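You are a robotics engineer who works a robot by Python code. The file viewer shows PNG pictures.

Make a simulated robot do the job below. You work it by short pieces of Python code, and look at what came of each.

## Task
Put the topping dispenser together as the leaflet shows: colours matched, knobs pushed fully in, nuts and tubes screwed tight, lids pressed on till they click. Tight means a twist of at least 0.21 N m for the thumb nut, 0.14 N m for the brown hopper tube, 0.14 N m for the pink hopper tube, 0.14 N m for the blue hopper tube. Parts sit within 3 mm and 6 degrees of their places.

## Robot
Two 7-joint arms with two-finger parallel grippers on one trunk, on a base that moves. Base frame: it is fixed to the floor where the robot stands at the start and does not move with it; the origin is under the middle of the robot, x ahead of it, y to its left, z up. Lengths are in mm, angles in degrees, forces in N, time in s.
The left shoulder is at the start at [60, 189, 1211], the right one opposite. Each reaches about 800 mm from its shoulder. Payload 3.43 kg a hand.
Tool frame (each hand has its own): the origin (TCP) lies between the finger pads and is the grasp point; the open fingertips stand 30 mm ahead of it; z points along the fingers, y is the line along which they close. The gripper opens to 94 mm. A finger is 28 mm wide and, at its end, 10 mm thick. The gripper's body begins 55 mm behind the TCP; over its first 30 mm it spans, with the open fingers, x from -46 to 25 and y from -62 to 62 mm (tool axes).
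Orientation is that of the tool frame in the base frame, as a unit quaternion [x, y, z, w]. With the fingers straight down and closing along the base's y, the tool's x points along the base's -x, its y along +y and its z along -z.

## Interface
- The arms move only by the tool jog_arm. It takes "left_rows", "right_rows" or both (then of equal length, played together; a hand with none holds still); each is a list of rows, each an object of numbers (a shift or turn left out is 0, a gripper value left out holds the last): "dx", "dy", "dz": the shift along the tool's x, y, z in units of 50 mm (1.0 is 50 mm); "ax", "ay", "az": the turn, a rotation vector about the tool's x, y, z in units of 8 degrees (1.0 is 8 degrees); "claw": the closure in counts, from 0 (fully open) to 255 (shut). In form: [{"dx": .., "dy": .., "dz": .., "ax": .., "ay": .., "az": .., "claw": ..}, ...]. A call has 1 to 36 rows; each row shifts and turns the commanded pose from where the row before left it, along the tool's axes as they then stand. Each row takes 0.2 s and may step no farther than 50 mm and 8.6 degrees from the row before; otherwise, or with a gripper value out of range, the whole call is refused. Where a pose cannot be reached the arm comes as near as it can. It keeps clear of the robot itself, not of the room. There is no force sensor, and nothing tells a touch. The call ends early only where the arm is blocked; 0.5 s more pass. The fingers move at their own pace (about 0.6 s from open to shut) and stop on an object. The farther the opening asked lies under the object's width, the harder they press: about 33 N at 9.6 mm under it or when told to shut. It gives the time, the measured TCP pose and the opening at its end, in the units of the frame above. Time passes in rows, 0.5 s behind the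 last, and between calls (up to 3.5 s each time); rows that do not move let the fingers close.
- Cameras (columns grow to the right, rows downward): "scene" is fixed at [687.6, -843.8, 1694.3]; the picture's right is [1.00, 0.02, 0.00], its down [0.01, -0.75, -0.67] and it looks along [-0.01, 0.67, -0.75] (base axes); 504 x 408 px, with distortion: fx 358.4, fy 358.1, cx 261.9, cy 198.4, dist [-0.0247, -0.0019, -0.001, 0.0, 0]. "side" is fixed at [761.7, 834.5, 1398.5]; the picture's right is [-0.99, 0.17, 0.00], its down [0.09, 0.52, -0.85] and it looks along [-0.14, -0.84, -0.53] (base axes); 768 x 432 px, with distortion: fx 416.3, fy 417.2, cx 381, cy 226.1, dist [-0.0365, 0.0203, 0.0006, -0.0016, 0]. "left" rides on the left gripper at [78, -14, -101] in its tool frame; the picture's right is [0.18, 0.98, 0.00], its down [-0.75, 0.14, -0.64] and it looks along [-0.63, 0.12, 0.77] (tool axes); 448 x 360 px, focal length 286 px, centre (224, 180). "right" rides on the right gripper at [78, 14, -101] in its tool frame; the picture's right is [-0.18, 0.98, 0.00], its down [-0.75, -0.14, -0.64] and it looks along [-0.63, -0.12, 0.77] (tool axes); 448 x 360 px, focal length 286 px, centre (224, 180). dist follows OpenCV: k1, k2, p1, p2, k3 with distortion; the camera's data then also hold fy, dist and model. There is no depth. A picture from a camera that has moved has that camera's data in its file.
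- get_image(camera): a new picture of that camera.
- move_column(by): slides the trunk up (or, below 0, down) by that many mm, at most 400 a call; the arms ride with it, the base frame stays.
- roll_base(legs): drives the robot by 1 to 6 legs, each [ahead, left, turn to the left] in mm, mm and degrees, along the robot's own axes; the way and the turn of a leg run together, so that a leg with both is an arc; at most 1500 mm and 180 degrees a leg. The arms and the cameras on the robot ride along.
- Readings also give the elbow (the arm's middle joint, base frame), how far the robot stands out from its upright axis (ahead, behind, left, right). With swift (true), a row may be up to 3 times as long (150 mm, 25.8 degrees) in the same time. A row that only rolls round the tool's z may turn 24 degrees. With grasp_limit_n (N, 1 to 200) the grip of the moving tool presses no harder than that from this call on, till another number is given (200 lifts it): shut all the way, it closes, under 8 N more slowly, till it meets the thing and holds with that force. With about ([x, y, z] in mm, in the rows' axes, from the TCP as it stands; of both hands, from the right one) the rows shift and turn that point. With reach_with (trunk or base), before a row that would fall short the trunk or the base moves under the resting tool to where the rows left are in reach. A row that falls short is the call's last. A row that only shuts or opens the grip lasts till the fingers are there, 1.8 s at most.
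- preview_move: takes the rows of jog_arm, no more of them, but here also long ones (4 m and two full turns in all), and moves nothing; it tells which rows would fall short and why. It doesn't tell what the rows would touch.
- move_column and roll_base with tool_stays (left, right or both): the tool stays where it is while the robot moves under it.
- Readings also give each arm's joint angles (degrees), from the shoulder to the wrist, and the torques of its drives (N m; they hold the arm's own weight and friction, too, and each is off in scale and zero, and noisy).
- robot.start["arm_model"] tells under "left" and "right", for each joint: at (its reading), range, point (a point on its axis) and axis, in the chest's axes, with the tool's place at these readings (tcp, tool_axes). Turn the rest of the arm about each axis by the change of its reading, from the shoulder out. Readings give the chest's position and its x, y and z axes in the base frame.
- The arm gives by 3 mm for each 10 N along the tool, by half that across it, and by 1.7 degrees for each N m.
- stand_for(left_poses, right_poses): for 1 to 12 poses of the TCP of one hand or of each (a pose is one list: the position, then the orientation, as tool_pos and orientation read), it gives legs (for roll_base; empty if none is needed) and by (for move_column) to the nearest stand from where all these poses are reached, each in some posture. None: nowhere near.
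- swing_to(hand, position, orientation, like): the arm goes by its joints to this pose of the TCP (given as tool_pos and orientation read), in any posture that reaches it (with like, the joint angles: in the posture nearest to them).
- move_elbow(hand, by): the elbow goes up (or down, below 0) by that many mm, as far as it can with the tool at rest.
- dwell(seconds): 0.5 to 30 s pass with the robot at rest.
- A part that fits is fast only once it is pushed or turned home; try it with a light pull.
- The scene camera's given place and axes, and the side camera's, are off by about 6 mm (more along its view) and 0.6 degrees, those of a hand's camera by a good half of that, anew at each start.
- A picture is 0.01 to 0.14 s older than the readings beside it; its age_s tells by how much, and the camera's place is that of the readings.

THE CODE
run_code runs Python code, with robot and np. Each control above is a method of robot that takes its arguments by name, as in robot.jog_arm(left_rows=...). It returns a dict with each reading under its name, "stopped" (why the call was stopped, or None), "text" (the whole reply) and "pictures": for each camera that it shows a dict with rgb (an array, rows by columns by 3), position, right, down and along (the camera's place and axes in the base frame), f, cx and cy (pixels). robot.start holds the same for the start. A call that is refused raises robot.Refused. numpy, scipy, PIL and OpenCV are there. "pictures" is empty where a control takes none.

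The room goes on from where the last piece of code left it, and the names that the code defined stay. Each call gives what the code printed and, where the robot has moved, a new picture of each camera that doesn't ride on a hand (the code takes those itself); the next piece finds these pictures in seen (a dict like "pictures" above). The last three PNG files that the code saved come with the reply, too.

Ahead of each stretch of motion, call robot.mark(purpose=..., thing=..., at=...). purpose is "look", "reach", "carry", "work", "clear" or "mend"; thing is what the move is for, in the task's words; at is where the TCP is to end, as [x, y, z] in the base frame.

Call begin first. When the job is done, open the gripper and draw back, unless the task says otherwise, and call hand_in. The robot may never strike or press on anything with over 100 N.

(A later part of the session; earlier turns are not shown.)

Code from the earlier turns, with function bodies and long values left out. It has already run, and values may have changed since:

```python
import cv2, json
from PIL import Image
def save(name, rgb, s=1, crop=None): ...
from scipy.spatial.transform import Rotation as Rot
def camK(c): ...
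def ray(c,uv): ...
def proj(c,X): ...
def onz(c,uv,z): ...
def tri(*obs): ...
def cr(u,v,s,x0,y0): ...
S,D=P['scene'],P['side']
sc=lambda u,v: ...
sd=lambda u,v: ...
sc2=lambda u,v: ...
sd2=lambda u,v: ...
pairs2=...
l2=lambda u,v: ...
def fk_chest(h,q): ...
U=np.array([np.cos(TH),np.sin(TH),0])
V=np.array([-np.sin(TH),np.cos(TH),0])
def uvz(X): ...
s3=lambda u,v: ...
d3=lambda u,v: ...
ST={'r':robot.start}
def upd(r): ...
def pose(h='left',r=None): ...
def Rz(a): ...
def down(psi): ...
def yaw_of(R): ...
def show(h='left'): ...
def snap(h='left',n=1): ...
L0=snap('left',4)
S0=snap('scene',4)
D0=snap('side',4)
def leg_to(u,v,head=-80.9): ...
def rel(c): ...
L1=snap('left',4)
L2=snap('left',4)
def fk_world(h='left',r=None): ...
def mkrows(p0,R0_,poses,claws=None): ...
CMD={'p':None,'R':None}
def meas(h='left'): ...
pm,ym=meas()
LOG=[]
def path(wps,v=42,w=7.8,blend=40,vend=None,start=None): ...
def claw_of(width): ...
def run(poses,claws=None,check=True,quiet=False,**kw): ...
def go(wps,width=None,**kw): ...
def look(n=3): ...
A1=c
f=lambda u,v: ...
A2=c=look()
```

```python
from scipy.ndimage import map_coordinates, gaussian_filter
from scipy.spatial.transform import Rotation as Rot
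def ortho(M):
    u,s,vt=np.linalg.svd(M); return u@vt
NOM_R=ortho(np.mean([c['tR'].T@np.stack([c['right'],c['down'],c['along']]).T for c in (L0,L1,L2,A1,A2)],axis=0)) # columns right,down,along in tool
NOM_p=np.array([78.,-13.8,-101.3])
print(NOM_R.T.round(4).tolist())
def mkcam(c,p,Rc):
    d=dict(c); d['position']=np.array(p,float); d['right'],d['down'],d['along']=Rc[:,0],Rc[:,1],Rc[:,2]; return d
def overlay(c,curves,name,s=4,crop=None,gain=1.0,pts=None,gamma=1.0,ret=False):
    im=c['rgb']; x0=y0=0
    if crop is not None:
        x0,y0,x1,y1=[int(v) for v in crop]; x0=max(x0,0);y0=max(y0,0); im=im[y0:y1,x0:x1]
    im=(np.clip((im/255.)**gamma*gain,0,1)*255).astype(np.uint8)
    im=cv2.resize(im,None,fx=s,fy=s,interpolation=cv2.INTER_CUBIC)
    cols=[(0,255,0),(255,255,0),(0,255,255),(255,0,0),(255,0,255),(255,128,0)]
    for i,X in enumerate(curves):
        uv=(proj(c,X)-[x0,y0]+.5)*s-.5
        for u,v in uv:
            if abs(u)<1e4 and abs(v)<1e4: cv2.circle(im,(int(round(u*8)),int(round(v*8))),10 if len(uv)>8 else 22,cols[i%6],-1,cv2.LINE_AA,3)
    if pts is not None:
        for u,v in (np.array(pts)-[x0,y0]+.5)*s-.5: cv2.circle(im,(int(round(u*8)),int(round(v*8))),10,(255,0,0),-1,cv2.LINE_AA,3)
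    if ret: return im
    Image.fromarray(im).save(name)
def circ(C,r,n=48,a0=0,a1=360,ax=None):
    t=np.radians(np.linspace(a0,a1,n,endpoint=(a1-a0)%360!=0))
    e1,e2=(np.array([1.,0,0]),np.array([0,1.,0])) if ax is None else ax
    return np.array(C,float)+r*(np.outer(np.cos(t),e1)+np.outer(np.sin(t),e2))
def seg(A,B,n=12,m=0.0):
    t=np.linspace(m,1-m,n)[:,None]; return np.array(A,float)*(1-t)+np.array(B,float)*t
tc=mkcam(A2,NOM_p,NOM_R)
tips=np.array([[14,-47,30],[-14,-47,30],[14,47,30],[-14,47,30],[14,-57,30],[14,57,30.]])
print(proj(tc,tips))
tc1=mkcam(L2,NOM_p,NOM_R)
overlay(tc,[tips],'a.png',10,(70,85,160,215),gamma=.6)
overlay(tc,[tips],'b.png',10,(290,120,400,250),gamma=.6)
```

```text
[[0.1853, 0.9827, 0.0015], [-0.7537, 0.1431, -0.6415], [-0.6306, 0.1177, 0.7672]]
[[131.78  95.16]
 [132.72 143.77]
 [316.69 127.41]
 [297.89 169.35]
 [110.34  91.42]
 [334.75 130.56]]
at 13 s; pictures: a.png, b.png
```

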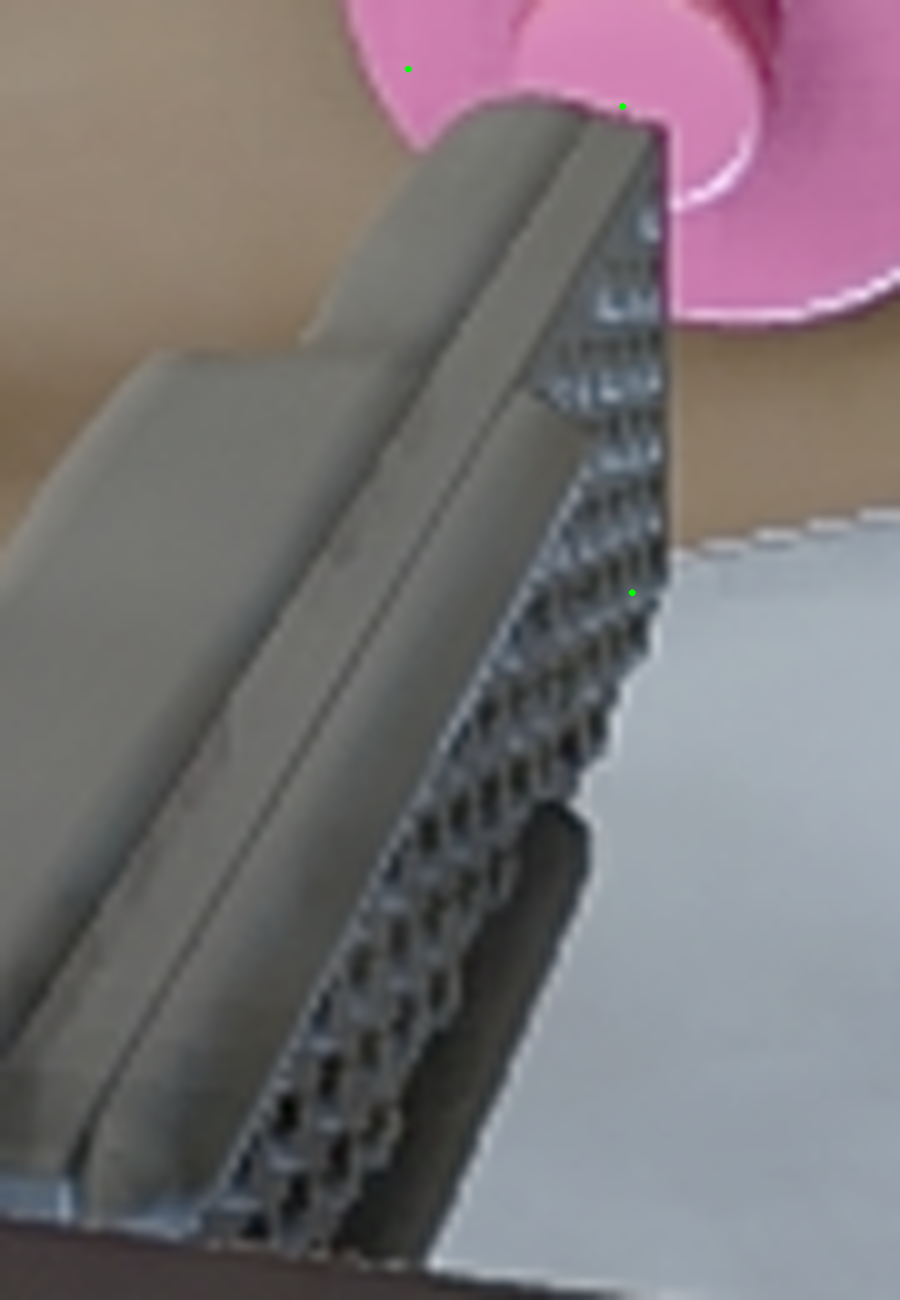

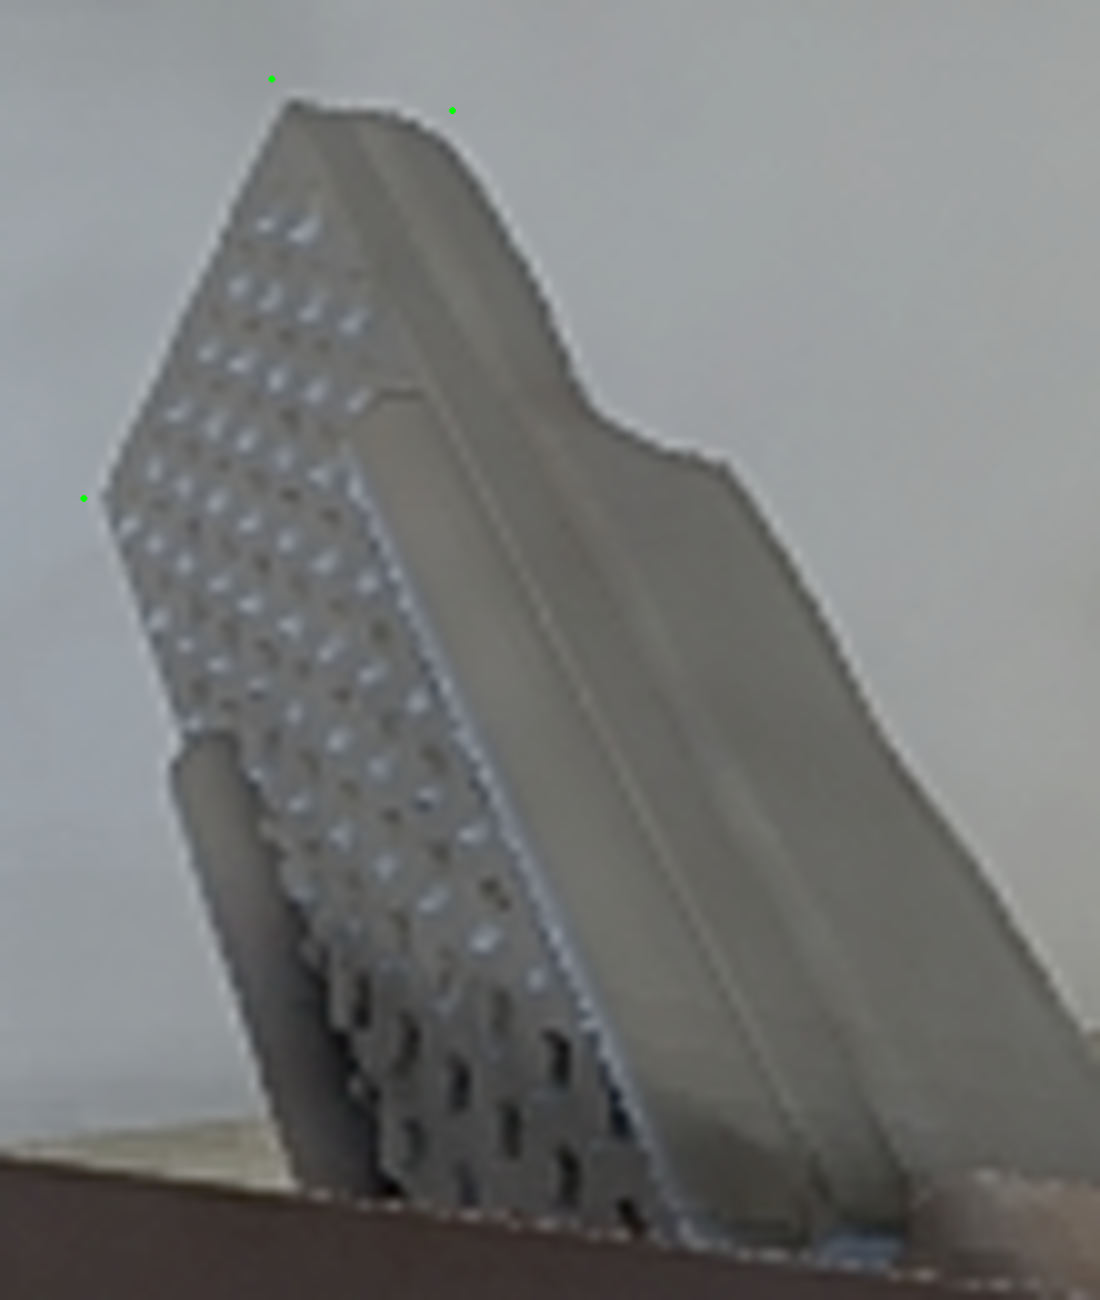

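```python
LIB=r'''
import numpy as np, cv2
from scipy.ndimage import map_coordinates
from scipy.optimize import least_squares
def rv(a): return cv2.Rodrigues(np.radians(np.array(a,float)))[0]
PAR={}   # name -> dict(v,mu,sig)
def par(name,v,sig,force=False):
    if name in PAR and not force: return
    v=np.atleast_1d(np.array(v,float)); PAR[name]=dict(v=v.copy(),mu=v.copy(),sig=np.broadcast_to(np.array(sig,float),v.shape).copy())
class Acc:
    def __init__(s,over=None): s.used=set(); s.over=over or {}
    def __getitem__(s,k):
        s.used.add(k); v=s.over[k] if k in s.over else PAR[k]['v']
        return v[0] if len(v)==1 else v
G=Acc()
def fuse(c):
    if 'Tp' in c: return
    Rc=ortho(np.stack([c['right'],c['down'],c['along']]).T); R3=Rc@NOM_R.T
    Rs=[c['tR'],R3]+([ortho(c['fR'])] if 'fR' in c else [])
    R=ortho(np.mean(Rs,axis=0))
    ps=[c['tp'],np.array(c['position'])-R@NOM_p]; w=[1,1]
    if 'fp' in c: ps.append(c['fp']); w.append(.5)
    c['Tp']=np.average(ps,axis=0,weights=w); c['TR']=R
    par('v%d'%c['id'],np.zeros(6),[.5,.5,.5,.07,.07,.07])
def toolpose(c,P=G):
    fuse(c); d=P['v%d'%c['id']]; return c['Tp']+d[:3], rv(d[3:])@c['TR']
def campose(c,P=G,tool=False):
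    if c['name']=='left':
        h=P['he']; pc=NOM_p+h[:3]; Rc=rv(h[3:])@NOM_R
        if tool: return pc,Rc
        p,R=toolpose(c,P); return p+R@pc,R@Rc
    h=P[c['name']]; return np.array(c['position'])+h[:3], rv(h[3:])@ortho(np.stack([c['right'],c['down'],c['along']]).T)
def cal(c,tool=False):
    p,R=campose(c,G,tool); return mkcam(c,p,R)
def prj(c,X,P=G,tool=False):
    p,R=campose(c,P,tool); Y=(np.atleast_2d(X)-p)@R; x=Y[:,0]/Y[:,2]; y=Y[:,1]/Y[:,2]
    if c['name'] in('left',):
        k=P['intr']; r2=x*x+y*y; s=(1+k[1]*r2)*c['f']*(1+k[0]); return np.stack([x*s+c['cx'],y*s+c['cy']],1)
    k1,k2,p1,p2,_=c.get('dist',np.zeros(5)); r2=x*x+y*y; s=1+k1*r2+k2*r2*r2
    xd=x*s+2*p1*x*y+p2*(r2+2*x*x); yd=y*s+p1*(r2+2*y*y)+2*p2*x*y
    return np.stack([xd*c['f']+c['cx'],yd*c.get('fy',c['f'])+c['cy']],1)
OBS={}
def addpt(key,c,fn,uv,sig=0.5,tool=False):
    OBS[key]=dict(kind='pt',c=c,fn=fn,m=np.atleast_2d(np.array(uv,float)),sig=sig,tool=tool)
def addedge(key,c,fn,pol=0,rng=3.0,sig=0.35,tool=False,thr=6,mask=True,neff=8,chan=None):
    OBS[key]=dict(kind='edge',c=c,fn=fn,pol=pol,sig=sig,tool=tool,thr=thr,mask=mask,neff=neff,chan=chan); detect(key,rng)
def handmask(c):
    if 'mask' in c: return c['mask']
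    m=np.zeros(c['rgb'].shape[:2],np.uint8)
    if c['name']=='left':
        cv2.fillPoly(m,[np.int32([[0,190],[40,186],[58,203],[405,248],[448,255],[448,360],[0,360]])],1)
        w=c['w']/2
        for sg in(-1,1):
            for (y0,y1,z0,z1,xx) in((-.5,10.5,8,31,14.5),(-.5,16,-60,12,15),(-3,2,-60,8,15)):
                X=np.array([[x,sg*(w+y),z] for x in(-xx,xx) for y in(y0,y1) for z in(z0,z1)])
                cv2.fillConvexPoly(m,cv2.convexHull(np.int32(np.round(prj(c,X,tool=True)))),1)
        m=cv2.dilate(m,np.ones((3,3),np.uint8))
    c['mask']=m; return m
def detect(key,rng=2.0):
    o=OBS[key]; c=o['c']; X=o['fn'](G); uv=prj(c,X,tool=o['tool'])
    t=np.gradient(uv,axis=0); t/=np.linalg.norm(t,axis=1)[:,None]+1e-9; n=np.stack([t[:,1],-t[:,0]],1)
    if 'lin' not in c: c['lin']=cv2.GaussianBlur(c['rgb'].astype(np.float32),(0,0),0.6)
    im=c['lin']; s=np.arange(-rng-1,rng+1.01,0.25)
    prof=0
    for dt in(-1,0,1):
        Q=uv[:,None,:]+s[None,:,None]*n[:,None,:]+dt*t[:,None,:]
        prof=prof+np.stack([map_coordinates(im[...,k],[Q[...,1],Q[...,0]],order=3,mode='nearest') for k in range(3)],-1)/3
    g=(prof[:,4:]-prof[:,:-4]); ss=s[2:-2]
    if o['chan'] is not None: sc_=g@np.array(o['chan'],float); sc_=np.abs(sc_) if o['pol']==0 else sc_*o['pol']
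    elif o['pol']==0: sc_=np.linalg.norm(g,axis=2)/1.73
    else: sc_=g.mean(2)*o['pol']
    k=np.argmax(sc_*np.exp(-0.5*(ss/(rng*1.2))**2),1)
    i=np.arange(len(k))
    for _ in range(3):
        k=np.clip(k,1,len(ss)-2); k=k+(sc_[i,k+1]>sc_[i,k]).astype(int)-((sc_[i,k-1]>sc_[i,k])&~(sc_[i,k+1]>sc_[i,k])).astype(int)
    ok=(k>0)&(k<len(ss)-1); k=np.clip(k,1,len(ss)-2)
    a,b,d=sc_[i,k-1],sc_[i,k],sc_[i,k+1]; off=np.clip(0.5*(a-d)/(a-2*b+d-1e-9),-1,1)
    m=uv+(ss[k]+off*.25)[:,None]*n
    H,W=im.shape[:2]; ok&=(b>o['thr'])&(m[:,0]>2)&(m[:,0]<W-3)&(m[:,1]>2)&(m[:,1]<H-3)
    if o['mask']:
        mi=np.clip(np.round(m).astype(int),0,[W-1,H-1]); ok&=handmask(c)[mi[:,1],mi[:,0]]==0
    o['m'],o['n'],o['ok']=m,n,ok
def resid(o,P,raw=False):
    if o['kind']=='con': return np.atleast_1d(o['fn'](P))/o['sig']
    uv=prj(o['c'],o['fn'](P),P,o['tool'])
    if o['kind']=='pt':
        r=(uv-o['m']).ravel(); return r if raw else r/o['sig']
    r=((uv-o['m'])*o['n']).sum(1)[o['ok']]
    if raw: return r
    r=r/o['sig']; r=np.sign(r)*np.sqrt(2.25*np.log1p(r*r/2.25))
    return r*min(1,np.sqrt(o['neff']/max(len(r),1)))
def solve(keys=None,free=None,fixed=(),it=8,verbose=True,redetect=0,cov=False):
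    keys=list(OBS) if keys is None else [k for k in OBS if any(k.startswith(p) for p in keys)]
    dep={}
    for k in keys:
        a=Acc(); resid(OBS[k],a); dep[k]=a.used
    names=sorted(set().union(*dep.values())); names=[n for n in names if (free is None or any(n.startswith(f) for f in free)) and not any(n.startswith(f) for f in fixed)]
    off={};N=0
    for n in names: off[n]=N; N+=len(PAR[n]['v'])
    for outer in range(redetect+1):
        if outer:
            for k in keys:
                if OBS[k]['kind']=='edge': detect(k,1.5)
        for _ in range(it):
            Hs=np.zeros((N,N)); g=np.zeros(N)
            for k in keys:
                o=OBS[k]; ns=[n for n in dep[k] if n in off]
                if not ns: continue
                def rr(P):
                    if o['kind']=='edge': return resid(o,P,True)/o['sig']
                    return resid(o,P)
                r0=rr(G)
                if len(r0)==0: continue
                w=np.ones(len(r0))
                if o['kind']=='edge': w=1/(1+r0*r0/2.25)*min(1,o['neff']/len(r0))
                elif o['kind']=='pt': w=1/np.sqrt(1+r0*r0/6)
                idx=[];J=[]
                for n in ns:
                    for j in range(len(PAR[n]['v'])):
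                        v=PAR[n]['v'].copy(); e=1e-4*min(1,PAR[n]['sig'][j]*10); v[j]+=e
                        J.append((rr(Acc({n:v}))-r0)/e); idx.append(off[n]+j)
                J=np.array(J); Hs[np.ix_(idx,idx)]+=(J*w)@J.T; g[idx]+=(J*w)@r0
            for n in names:
                p=PAR[n]; i=np.arange(len(p['v']))+off[n]; Hs[i,i]+=1/p['sig']**2; g[i]+=(p['v']-p['mu'])/p['sig']**2
            dx=-np.linalg.solve(Hs,g)
            for n in names: PAR[n]['v']=PAR[n]['v']+dx[off[n]:off[n]+len(PAR[n]['v'])]
            if np.abs(dx).max()<0.01: break
    C=np.linalg.inv(Hs); sd=np.sqrt(np.diag(C))
    for n in names: PAR[n]['sd']=sd[off[n]:off[n]+len(PAR[n]['v'])]
    if verbose:
        for n in names:
            if verbose is True or any(n.startswith(p) for p in verbose): print(n,np.round(PAR[n]['v'],2 if n!='intr' else 4).tolist(),'+-',np.round(PAR[n]['sd'],2 if n!='intr' else 4).tolist())
    if cov: return C,off
def report(keys=None):
    for k,o in OBS.items():
        if keys is not None and not any(k.startswith(p) for p in keys): continue
        if o['kind']=='con': print(k,np.round(o['fn'](G),2)); continue
        r=resid(o,G,True)
        print(k,(np.round(r,1).tolist() if o['kind']=='pt' else 'n=%d mean %.2f rms %.2f'%(len(r),r.mean() if len(r) else 0,np.sqrt((r**2).mean()) if len(r) else 0)))
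def view(c,name,s=4,crop=None,keys=None,extra=(),extra_tool=(),gamma=.8,gain=1,marks=True,ret=False):
    im=c['rgb']; x0=y0=0
    if crop is not None:
        x0,y0,x1,y1=[int(v) for v in crop]; x0=max(x0,0);y0=max(y0,0); im=im[y0:y1,x0:x1]
    im=(np.clip((im/255.)**gamma*gain,0,1)*255).astype(np.uint8); im=cv2.resize(im,None,fx=s,fy=s,interpolation=cv2.INTER_CUBIC)
    def dots(uv,col,r=10):
        for u,v in (uv-[x0,y0]+.5)*s-.5:
            if abs(u)<1e4 and abs(v)<1e4: cv2.circle(im,(int(round(u*8)),int(round(v*8))),r,col,-1,cv2.LINE_AA,3)
    if marks:
      for k,o in OBS.items():
        if o.get('c') is not c or (keys is not None and not any(k.startswith(p) for p in keys)): continue
        uv=prj(c,o['fn'](G),tool=o['tool'])
        if o['kind']=='pt': dots(o['m'],(255,0,0),18); dots(uv,(0,255,0),12)
        else: dots(o['m'][o['ok']],(255,0,0),12); dots(uv,(0,255,0),9)
    cols=[(255,255,0),(0,255,255),(255,0,255),(255,128,0)]
    for i,X in enumerate(extra): dots(prj(c,X),cols[i%4],10 if len(np.atleast_2d(X))>8 else 18)
    for i,X in enumerate(extra_tool): dots(prj(c,X,tool=True),cols[(i+1)%4],10 if len(np.atleast_2d(X))>8 else 18)
    if ret: return im
    Image.fromarray(im).save(name)
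def around(c,X,h,tool=False,hy=None):
    u,v=prj(c,X,tool=tool)[0]; hy=hy or h; return (max(0,int(u-h)),max(0,int(v-hy)),int(u+h),int(v+hy))
def bz(c,uv,z): return onz(cal(c),uv,z)
'''
exec(LIB)
par('he',np.zeros(6),[2.5,2.5,2.5,.3,.3,.3]); par('intr',[0,0],[1e-4,1e-4]); par('scene',np.zeros(6),[6,6,6,.5,.5,.5]); par('side',np.zeros(6),[6,6,6,.5,.5,.5])
par('fing',[13.5,47,30],[1,.5,.4])
ft=lambda P:np.array([[P['fing'][0],-P['fing'][1],P['fing'][2]],[-P['fing'][0],-P['fing'][1],P['fing'][2]],[P['fing'][0],P['fing'][1],P['fing'][2]],[-P['fing'][0],P['fing'][1],P['fing'][2]]])
addpt('fing',A2,ft,[cr(668,125,10,70,85),cr(670,592,10,70,85),cr(290,100,10,290,120),cr(102,495,10,290,120)],0.5,tool=True)
solve(['fing']); report()
par('cupR',28,3); par('cupZ',883,5)
for n,xy in (('cup1',(720,115)),('cup2',(802,195)),('cup3',(875,332))): par(n,xy,10)
print(bz(A2,f(588,280),883),bz(A1,f(571,213),883),bz(A1,f(728,366),883))
view(A2,'a.png',8,around(A2,[875,332,870],60),extra=[circ([875,332,883],28)])
view(A1,'b.png',8,around(A1,[720,115,870],60),extra=[circ([720,115,883],28)])
```

```text
fing [13.52, 46.85, 30.02] +- [0.19, 0.42, 0.4]
he [0.69, -1.76, -0.73, 0.06, -0.03, -0.11] +- [0.97, 0.82, 1.3, 0.25, 0.28, 0.18]
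intr [-0.0, 0.0] +- [0.0001, 0.0001]
fing [-0.1, 0.1, 0.0, -0.1, -0.2, -0.3, 0.3, 0.3]
[873.64 331.43 883.  ] [718.7  113.52 883.  ] [800.44 193.42 883.  ]
at 13 s; pictures: a.png, b.png
```

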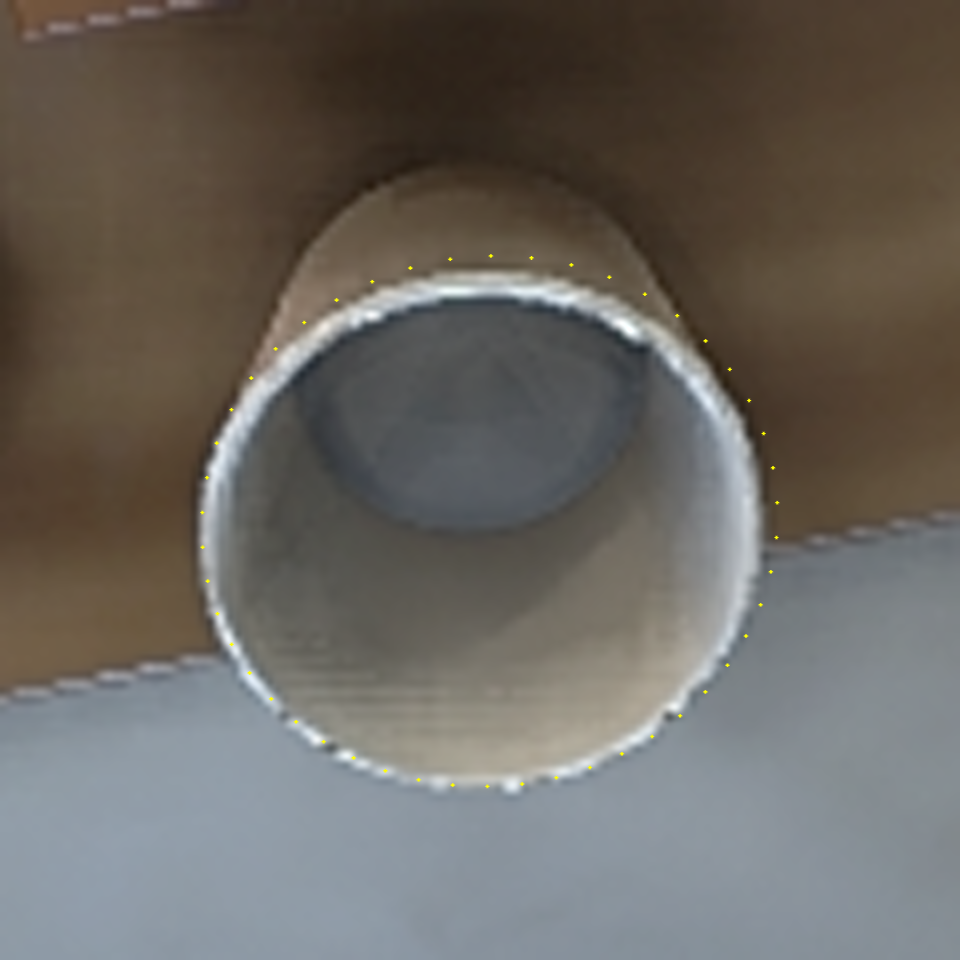

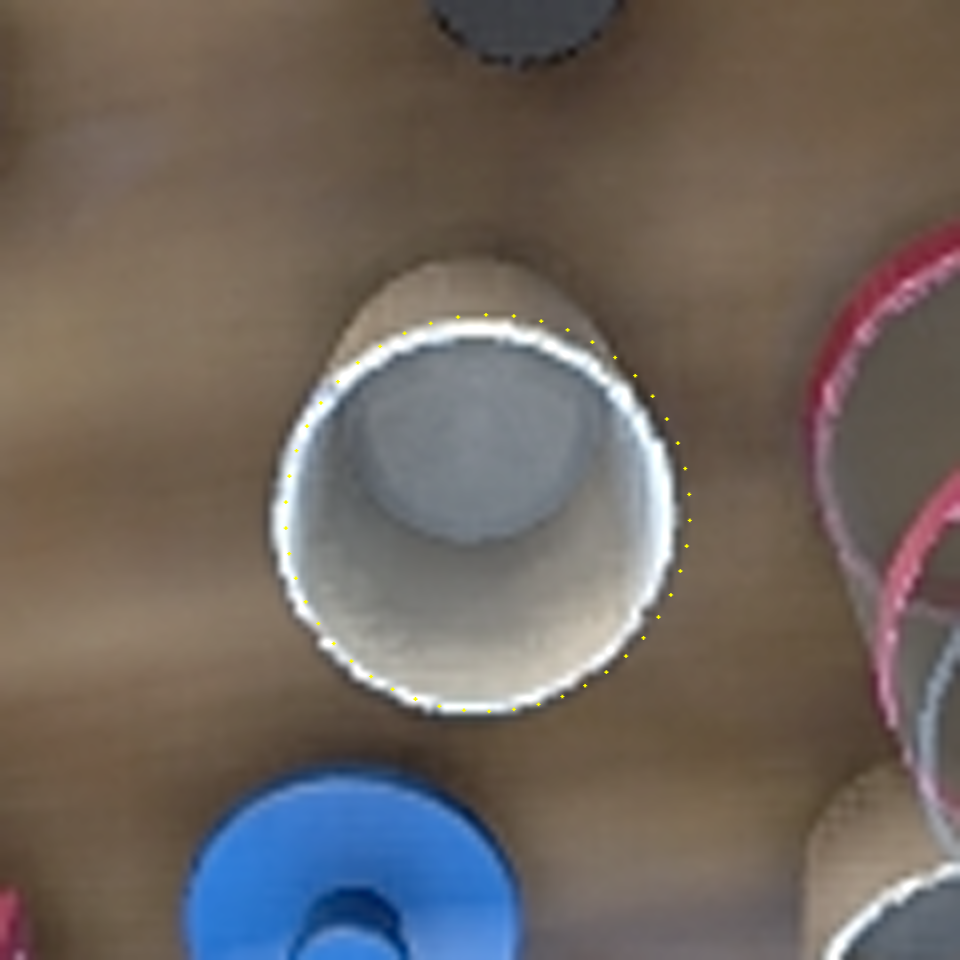

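```python
rimf=lambda n,a0=0,a1=360:(lambda P:circ([*P[n],P['cupZ']],P['cupR'],48,a0,a1))
PAR['cup1']['v'][:]=(718.7,113.5);PAR['cup2']['v'][:]=(800.4,193.4);PAR['cup3']['v'][:]=(874.5,331)
addedge('cup3A2',A2,rimf('cup3'),pol=1,rng=2.5); addedge('cup2A2',A2,rimf('cup2'),pol=1,rng=4)
addedge('cup1A1',A1,rimf('cup1'),pol=1,rng=2); addedge('cup2A1',A1,rimf('cup2'),pol=1,rng=2); addedge('cup3A1',A1,rimf('cup3',-30,120),pol=1,rng=2)
P3=lambda n,z:(lambda P:np.array([*P[n],P[z]]))
for n,a,b in (('cup1',sc(491,437),sd(490,272)),('cup2',sc(645,338),sd(338,386)),('cup3',sc(768,187),sd(157,614))):
    addpt('fx_'+n+'S',S0,P3(n,'cupZ'),a,.5); addpt('fx_'+n+'D',D0,P3(n,'cupZ'),b,.6)
par('trayZ',828,5); par('trayNL',[485,428],10); par('trayNR',[587,-72],10); par('trayFL',[850,500],20)
addpt('fx_tNL_S',S0,P3('trayNL','trayZ'),sc(92,160),.7); addpt('fx_tNL_D',D0,P3('trayNL','trayZ'),sd(1130,757),.7); addpt('fx_tNL_L',L0,P3('trayNL','trayZ'),l2(640,173),.7)
addpt('fx_tNR_S',S0,P3('trayNR','trayZ'),sc(208,793),.7); addpt('fx_tNR_D',D0,P3('trayNR','trayZ'),sd(668,147),.7); addpt('fx_tNR_L',L0,P3('trayNR','trayZ'),l2(3,175),1)
addpt('fx_tFL_S',S0,P3('trayFL','trayZ'),sc(735,90),.7); addpt('fx_tFL_A2',A2,P3('trayFL','trayZ'),f(1061,214),.7)
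par('nutZ',842,5); par('nut1',[656,121],10); par('nut2',[654,204],10)
addpt('fx_n1A1',A1,P3('nut1','nutZ'),f(586,35),.5); addpt('fx_n1D',D0,P3('nut1','nutZ'),sd(616,317),.5)
addpt('fx_n2A1',A1,P3('nut2','nutZ'),f(782,24),.5); addpt('fx_n2D',D0,P3('nut2','nutZ'),sd(648,415),.5); addpt('fx_n2L',L0,P3('nut2','nutZ'),cr(246,413,6,130,85),.4); addpt('fx_n2S',S0,P3('nut2','nutZ'),sc(356,376),.6)
par('lidKZ',860,5); par('lidB',[805,93],10); par('lidP',[866,248],10); par('lidC',[790,395],20)
addpt('fx_lbA1',A1,P3('lidB','lidKZ'),cr(836,343,9,120,105),.4); addpt('fx_lbD',D0,P3('lidB','lidKZ'),sd(329,293),.5); addpt('fx_lbS',S0,P3('lidB','lidKZ'),sc(667,508),.6)
addpt('fx_lpA2',A2,P3('lidP','lidKZ'),f(335,234),.6); addpt('fx_lpD',D0,P3('lidP','lidKZ'),sd(197,509),.5); addpt('fx_lpS',S0,P3('lidP','lidKZ'),sc(762,318),.7)
addpt('fx_lcL',L0,P3('lidC','lidKZ'),cr(755,843,6,130,85),.5); addpt('fx_lcD',D0,P3('lidC','lidKZ'),sd(362,766),.5)
# base plate model
par('plate',[728,-430,7.2],[10,10,3]); par('plateZ',828,5); par('plateD',[184,64],5); par('pitch',95,2); par('postY',165,3); par('ringZ',832,5); par('studZ',957,5); par('shZ',937,5)
def PL(P,x,y,z):
    a=P['plate']; c_,s_=np.cos(np.radians(a[2])),np.sin(np.radians(a[2])); return np.array([a[0]+c_*x-s_*y,a[1]+s_*x+c_*y,z])
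ringp=lambda k:(lambda P:PL(P,0,k*P['pitch'],P['ringZ']))
corn=lambda sx,sy:(lambda P:PL(P,sx*P['plateD'][1],sy*P['plateD'][0],P['plateZ']))
stud=lambda k:(lambda P:PL(P,0,k*P['postY'],P['studZ'])); shl=lambda k:(lambda P:PL(P,0,k*P['postY'],P['shZ']))
for k,fn,l in (('postL top',stud(1),None),('postR top',stud(-1),None),('postL sh',shl(1),None),('postR sh',shl(-1),None),('brown ring',ringp(1),l2(582,275)),('pink ring',ringp(0),l2(551,344)),('blue ring',ringp(-1),l2(525,403)),('c near-left',corn(-1,1),l2(553,178)),('c far-left',corn(1,1),l2(677,207)),('c far-right',corn(1,-1),l2(548,452)),('c near-right',corn(-1,-1),l2(459,436))):
    addpt('pl_S'+k,S0,fn,pairs2[k][0],.5); addpt('pl_D'+k,D0,fn,pairs2[k][1],.5)
    if l: addpt('pl_L2'+k,L2,fn,l,.6)
solve(redetect=2); report()
```

```text
cup1 [720.23, 113.63] +- [0.72, 0.51]
cup2 [801.91, 195.24] +- [0.74, 0.51]
cup3 [878.09, 331.22] +- [0.85, 0.57]
cupR [28.11] +- [0.09]
cupZ [878.64] +- [1.16]
fing [13.56, 47.06, 30.03] +- [0.18, 0.34, 0.39]
he [0.59, -2.14, -1.58, 0.06, 0.16, -0.33] +- [0.66, 0.32, 0.97, 0.09, 0.13, 0.09]
intr [-0.0, -0.0] +- [0.0001, 0.0001]
lidB [807.71, 91.82] +- [0.99, 0.75]
lidC [797.87, 402.91] +- [1.2, 1.07]
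lidKZ [856.46] +- [1.4]
lidP [868.64, 246.74] +- [0.96, 0.77]
nut1 [654.12, 121.26] +- [0.84, 0.72]
nut2 [651.09, 204.51] +- [0.82, 0.65]
nutZ [844.56] +- [1.43]
pitch [95.3] +- [0.71]
plate [726.0, -435.88, 6.88] +- [1.19, 1.54, 0.14]
plateD [183.96, 63.86] +- [0.72, 0.43]
plateZ [828.26] +- [1.6]
postY [164.61] +- [0.77]
ringZ [834.41] +- [1.64]
scene [-1.7, -5.56, -3.04, -0.05, 0.07, -0.58] +- [3.36, 3.17, 3.78, 0.16, 0.21, 0.11]
shZ [939.0] +- [1.65]
side [-0.05, 5.16, 0.63, -0.22, 0.06, -0.17] +- [2.94, 1.83, 2.61, 0.12, 0.24, 0.11]
studZ [959.41] +- [1.64]
trayFL [877.15, 509.57] +- [1.26, 1.54]
trayNL [486.75, 429.15] +- [1.24, 1.25]
trayNR [587.63, -76.04] +- [1.37, 1.6]
trayZ [826.43] +- [1.63]
v0 [0.31, -0.14, 0.23, -0.02, -0.05, -0.0] +- [0.48, 0.47, 0.48, 0.07, 0.07, 0.07]
v5 [0.11, 0.04, -0.03, 0.01, -0.01, 0.01] +- [0.49, 0.49, 0.49, 0.07, 0.07, 0.07]
v6 [-0.74, 0.21, -0.23, 0.0, 0.07, 0.04] +- [0.42, 0.43, 0.45, 0.06, 0.06, 0.06]
v7 [0.3, -0.09, 0.05, 0.0, -0.01, 0.0] +- [0.45, 0.46, 0.45, 0.07, 0.07, 0.07]
fing [0.1, -0.1, -0.0, -0.4, -0.3, 0.1, 0.1, 0.6]
cup3A2 n=48 mean -0.01 rms 0.23
cup2A2 n=19 mean 0.00 rms 0.10
cup1A1 n=48 mean -0.01 rms 0.15
cup2A1 n=38 mean 0.08 rms 0.18
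cup3A1 n=17 mean -0.02 rms 0.13
fx_cup1S [0.0, 0.4]
fx_cup1D [0.1, -0.5]
fx_cup2S [0.2, 0.1]
fx_cup2D [-0.0, -0.5]
fx_cup3S [0.3, -0.1]
fx_cup3D [-0.3, 0.0]
fx_tNL_S [-0.2, 0.3]
fx_tNL_D [0.1, 0.1]
fx_tNL_L [-0.1, 0.1]
fx_tNR_S [-0.1, -0.1]
fx_tNR_D [0.4, 0.2]
fx_tNR_L [-0.3, 0.6]
fx_tFL_S [-0.2, -0.0]
fx_tFL_A2 [-0.0, 0.0]
fx_n1A1 [0.0, -0.0]
fx_n1D [-0.1, 0.0]
fx_n2A1 [0.0, -0.2]
fx_n2D [-0.2, 0.2]
fx_n2L [-0.1, 0.2]
fx_n2S [0.2, 0.2]
fx_lbA1 [-0.2, -0.1]
fx_lbD [-0.2, 0.8]
fx_lbS [-0.1, -0.6]
fx_lpA2 [0.1, 0.2]
fx_lpD [0.3, -0.3]
fx_lpS [-0.0, -0.8]
fx_lcL [-0.1, 0.2]
fx_lcD [0.1, 0.0]
pl_SpostL top [0.2, 0.3]
pl_DpostL top [-0.1, -0.3]
pl_SpostR top [0.1, 0.5]
pl_DpostR top [-0.4, -0.1]
pl_SpostL sh [0.0, 0.1]
pl_DpostL sh [-0.0, 0.3]
pl_SpostR sh [-0.0, -0.3]
pl_DpostR sh [-0.1, -0.2]
pl_Sbrown ring [-0.1, -0.0]
pl_Dbrown ring [0.4, -0.2]
pl_L2brown ring [0.2, -0.4]
pl_Spink ring [-0.2, -0.0]
pl_Dpink ring [0.3, -0.1]
pl_L2pink ring [0.1, -0.1]
pl_Sblue ring [-0.3, -0.1]
pl_Dblue ring [0.1, -0.2]
pl_L2blue ring [0.0, -0.6]
pl_Sc near-left [0.0, -0.1]
pl_Dc near-left [0.0, 0.4]
pl_L2c near-left [0.2, 0.1]
pl_Sc far-left [-0.2, -0.1]
pl_Dc far-left [-0.2, 0.3]
pl_L2c far-left [-0.2, 0.5]
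pl_Sc far-right [0.2, 0.1]
pl_Dc far-right [0.0, 0.1]
pl_L2c far-right [0.2, -0.1]
pl_Sc near-right [0.1, -0.1]
pl_Dc near-right [-0.0, -0.0]
pl_L2c near-right [-0.2, 0.4]
at 13 s; pictures: none, as the robot has not moved
```

```python
def rebase(c,k=1.0,ky=0.5):
    p,R=toolpose(c); d=p-c['cp']; CMD['p']=CMD['p']+k*d
    dy=Rot.from_matrix(R@c['cR'].T).as_rotvec(degrees=True)
    CMD['yaw']+=ky*dy[2]; CMD['R']=Rz(ky*dy[2])@CMD['R']; c['cp']=CMD['p'].copy(); c['cR']=CMD['R'].copy()
    print('rebase',d,dy)
def grip(width=0,limit=None,n=1):
    kw={} if limit is None else dict(grasp_limit_n=limit)
    return run([(CMD['p'],CMD['R'])]*n,[claw_of(width)]+[None]*(n-1),check=False,**kw)
rebase(A2)
x,y=G['cup3']
go([((x,y,935),-12),((x,y,886),-12)],width=76,blend=20,v=35)
grip(0,15)
A3=c=look(); save('a.png',c['rgb'],2.5)
```

```text
rebase [-2.33  2.41  0.75] [-0.02  0.3   0.07]
t 14.3 cmd [878.09 331.22 886.  ] -12.00 | read-cmd [-1.19 -2.02 -1.2 ] fk-cmd [-2.93  0.93  0.23] rot [0.01 0.11 0.18] [-0.08  0.07  0.16] w 75.9
    q [98.1, 87.8, 0.4, 49.2, 0.0, 42.6, -29.3] tau [0.0, -19.71, -10.01, -3.68, 0.06, -0.1, -0.04] chest [177.4, 202.0, 1291.2]
t 16.0 cmd [878.09 331.22 886.  ] -12.00 | read-cmd [-0.89 -2.02 -0.8 ] fk-cmd [-2.51  0.41  1.22] rot [-0.1   0.13  0.18] [-0.2   0.03  0.1 ] w 53.2
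    q [98.1, 87.7, 0.4, 49.2, 0.2, 42.7, -29.5] tau [0.22, -19.71, -9.97, -3.56, 0.02, -0.1, -0.05] chest [177.3, 201.8, 1291.2]
view 8 cam in cmd frame [  78.45  -13.73 -102.3 ]
at 16 s; pictures: scene, side, a.png
```

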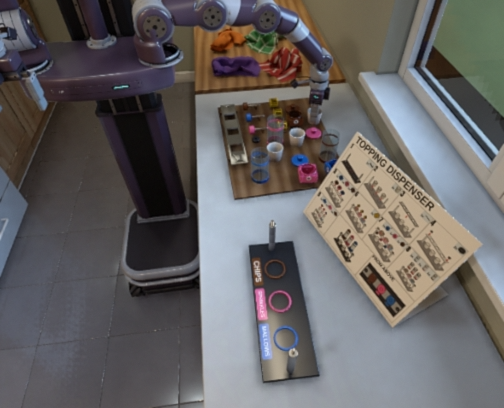

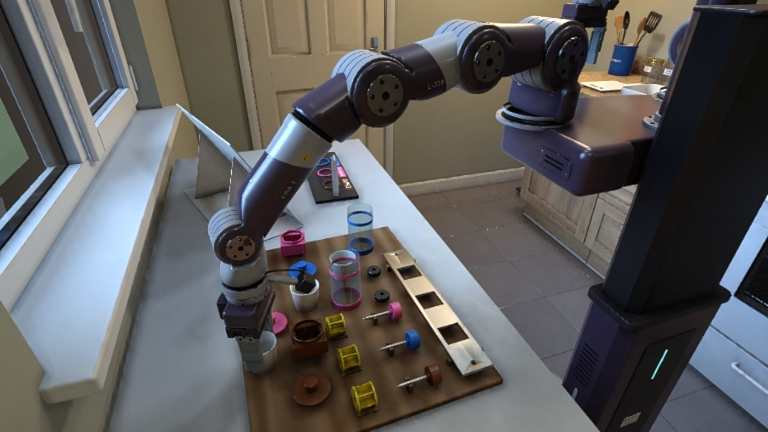

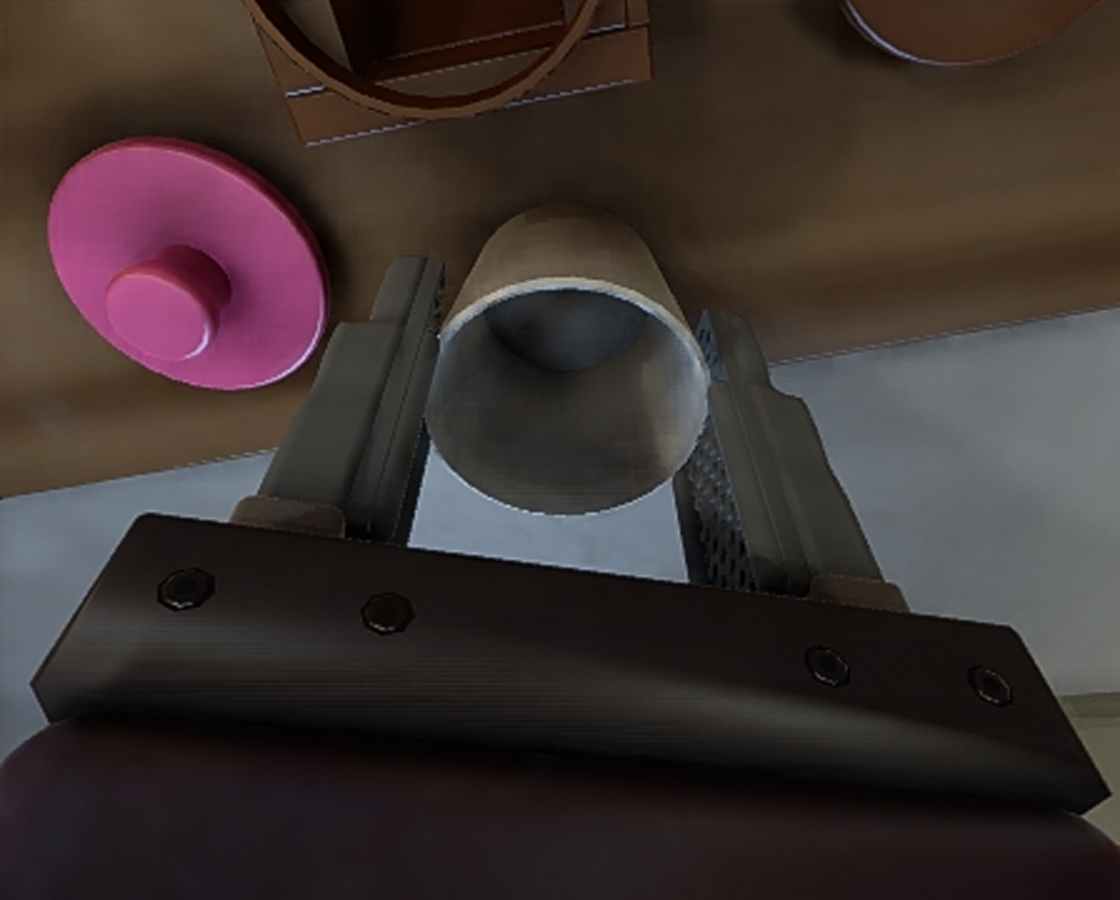

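```python
par('h_cup3',[0,0,7],[3,.25,3])
addedge('hcup3',A3,lambda P:circ(P['h_cup3'],P['cupR'],60),pol=-1,rng=4,tool=True)
par('lidR',29,3); par('lidZ',838,5); par('lidKR',9,2)
lidf=lambda n,a0=0,a1=360:(lambda P:circ([*P[n],P['lidZ']],P['lidR'],48,a0,a1))
lidkf=lambda n,a0=0,a1=360:(lambda P:circ([*P[n],P['lidKZ']],P['lidKR'],24,a0,a1))
solve(['hcup3'],free=['h_cup3'],redetect=1)
view(A3,'a.png',4,(10,40,300,220),extra=[lidf('lidP')(G),lidkf('lidP')(G)])
view(A2,'b.png',8,around(A2,[868,247,845],50),extra=[lidf('lidP')(G),lidkf('lidP')(G)])
```

```text
h_cup3 [-1.32, 0.08, 6.39] +- [0.19, 0.12, 0.3]
at 16 s; pictures: a.png, b.png
```

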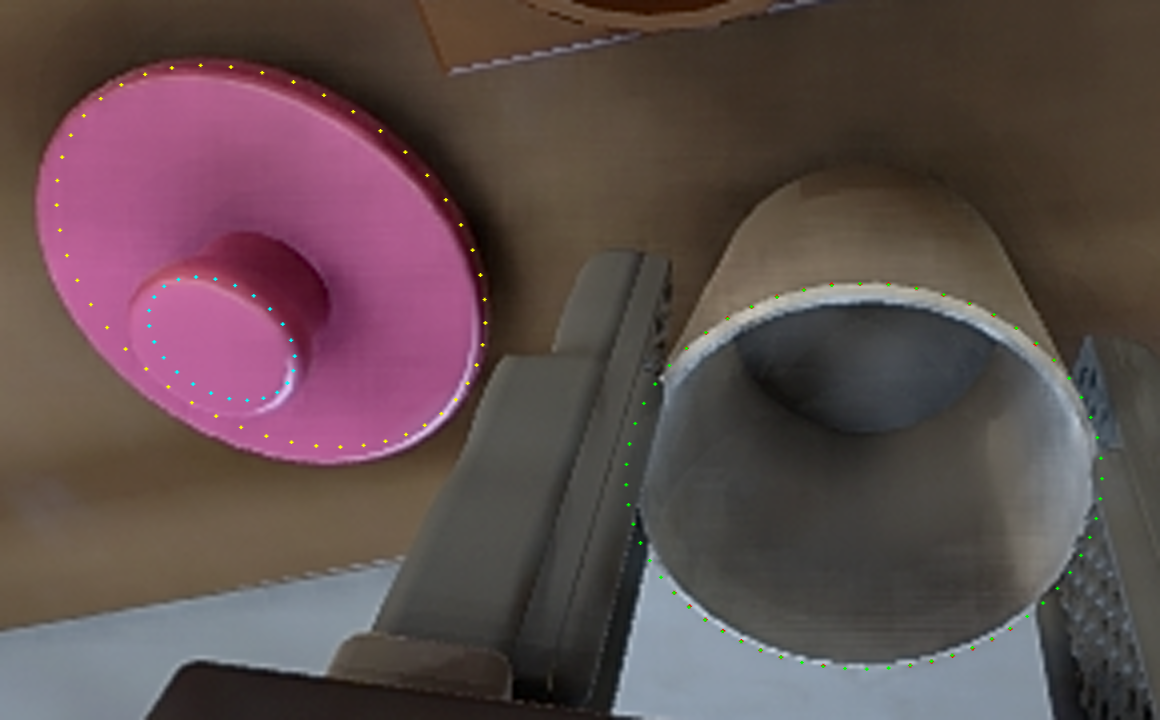

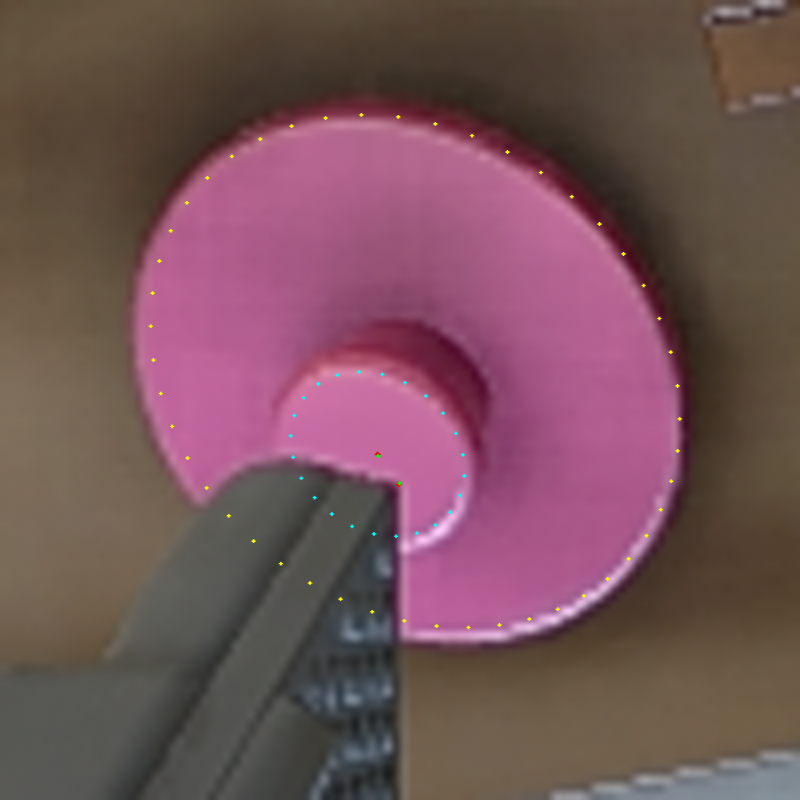

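```python
def basev(): return uvz([*ST['r']['robot x, y, heading'][:2],0])[1]
def roll(v,u=203):
    b0=ST['r']['robot x, y, heading']; lg=leg_to(u,v)
    r=upd(robot.roll_base(legs=[lg])); b1=r['robot x, y, heading']
    if r.get('stopped'): print(r['text']); raise RuntimeError('roll stopped')
    p,R=pose(); p2,R2=fk_world(); pm=(2*p+p2)/3
    Rp=Rz(b1[2]-b0[2])@CMD['R']
    e=(Rot.from_matrix(R@Rp.T).as_rotvec(degrees=True)[2]+Rot.from_matrix(R2@Rp.T).as_rotvec(degrees=True)[2])/2
    dy=b1[2]-b0[2]+0.6*e
    CMD['p']=np.array([pm[0],pm[1],CMD['p'][2]]); CMD['yaw']+=dy; CMD['R']=Rz(dy)@CMD['R']
    print('t',r['time'],'rolled',lg,'base uv',uvz([*b1[:2],0])[:2],b1[2],'cmd',CMD['p'],'%.2f'%CMD['yaw'],'zread',p[2],p2[2],'w',r['left_gripper_width'])
def pre(p,v):  # where the TCP has to be now, to be at p after rolling to v
    b=uvz([*ST['r']['robot x, y, heading'][:2],0]); return np.array(p,float)-(v-b[1])*V-(203-b[0])*U
VP=-215
tg=ringp(-1)(G); print(tg)
robot.mark(purpose='carry',thing='cup',at=[float(tg[0]),float(tg[1]),887])
x,y,_=CMD['p']
go([((x,y,965),-12),((790,230,1030),-30),(pre([tg[0],tg[1],1050],VP),-83)],blend=60)
roll(VP)
B1=c=look(); save('a.png',c['rgb'],2.5)
```

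```text
[ 737.41 -530.49  834.41]
t 20.0 cmd [ 675.77 -151.61 1050.  ] -83.00 | read-cmd [-0.97 -0.89  0.6 ] fk-cmd [-1.46 -1.8   2.16] rot [-0.1   0.24 -0.11] [-0.11  0.16 -0.1 ] w 53.2
    q [33.6, 46.9, 7.6, 92.3, 0.3, 33.2, -36.3] tau [0.06, -16.25, -9.49, -3.33, 0.06, -0.06, -0.02] chest [178.0, 198.2, 1292.0]
t 22.7 rolled [383.9, 0.9, 0.0] base uv [ 208.56 -217.93] -80.8 cmd [ 736.58 -538.06 1050.  ] -83.10 zread 1052.4 1052.1143540687162 w 53.2
view 9 cam in cmd frame [  80.89  -13.66 -102.8 ]
at 23 s; pictures: scene, side, a.png
```

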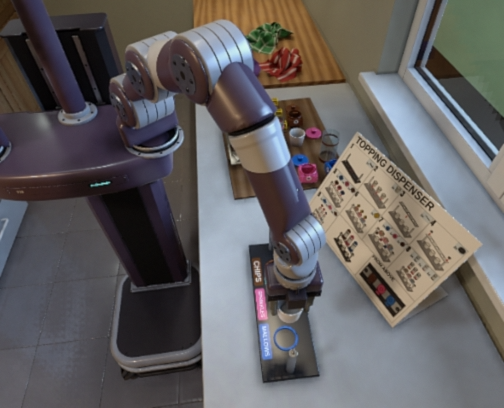

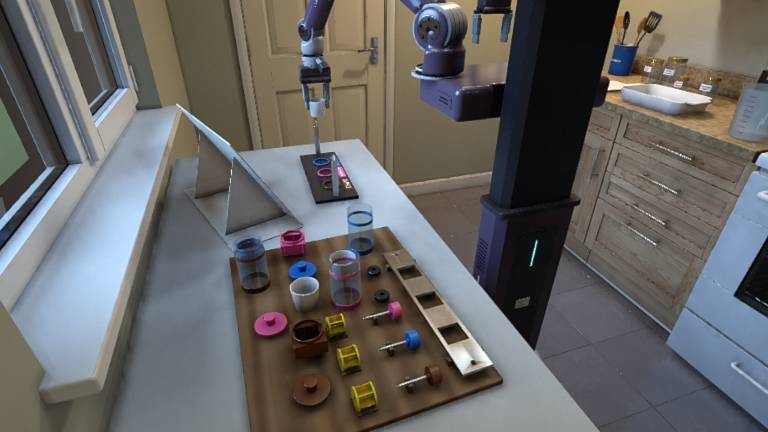

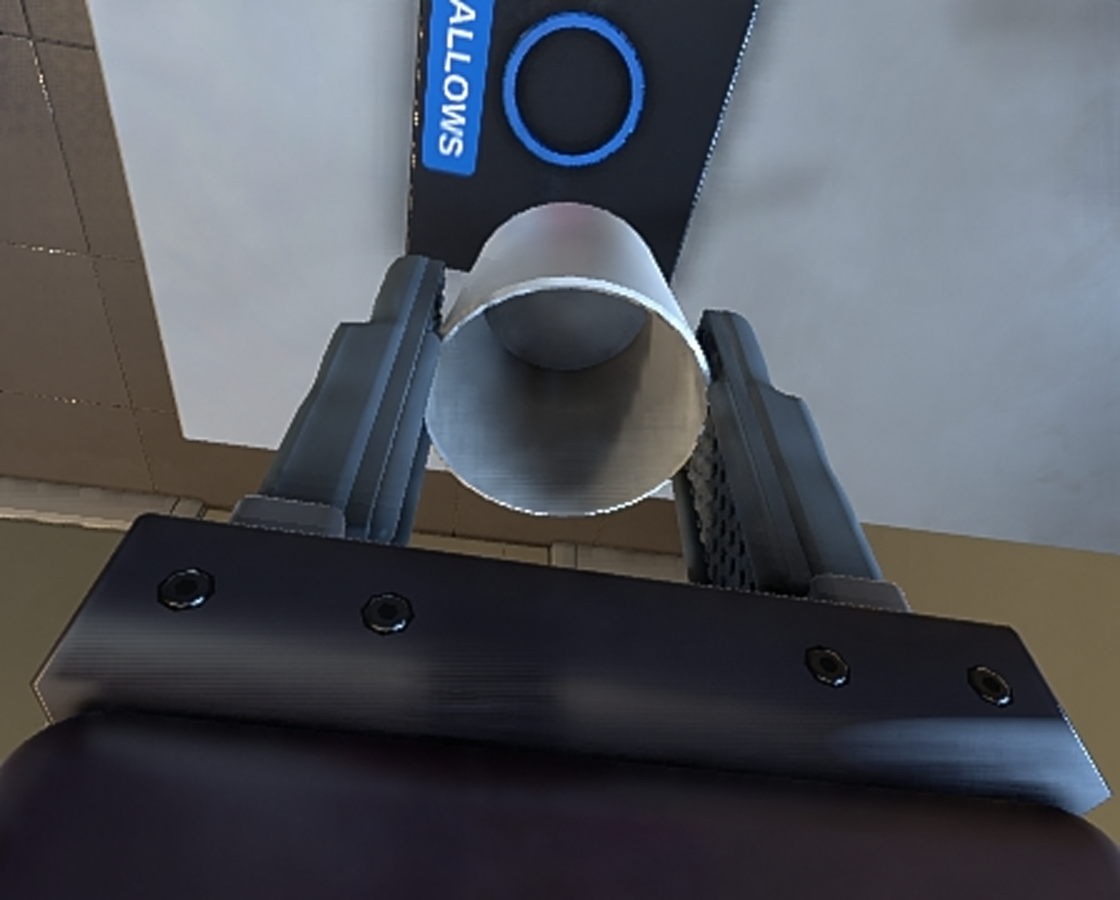

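```python
par('ringRo',29,3); par('ringRi',24,3); par('cupRb',22,3); par('cupH',52,1)
ringf=lambda k,r,a0=0,a1=360:(lambda P:circ(ringp(k)(P),P[r],48,a0,a1))
edgef=lambda sx,y0,y1:(lambda P:seg(PL(P,sx*P['plateD'][1],y0,P['plateZ']),PL(P,sx*P['plateD'][1],y1,P['plateZ']),20))
view(B1,'a.png',7,(150,0,310,130),extra=[ringf(-1,'ringRo')(G),ringf(-1,'ringRi')(G),edgef(1,-180,-50)(G),edgef(-1,-180,-50)(G)],extra_tool=[circ(G['h_cup3']+[0,0,52],22)])
view(L2,'b.png',7,(220,80,350,235),extra=[ringf(k,r)(G) for k in(-1,0,1) for r in('ringRo','ringRi')])
```

```text
at 23 s; pictures: a.png, b.png
```

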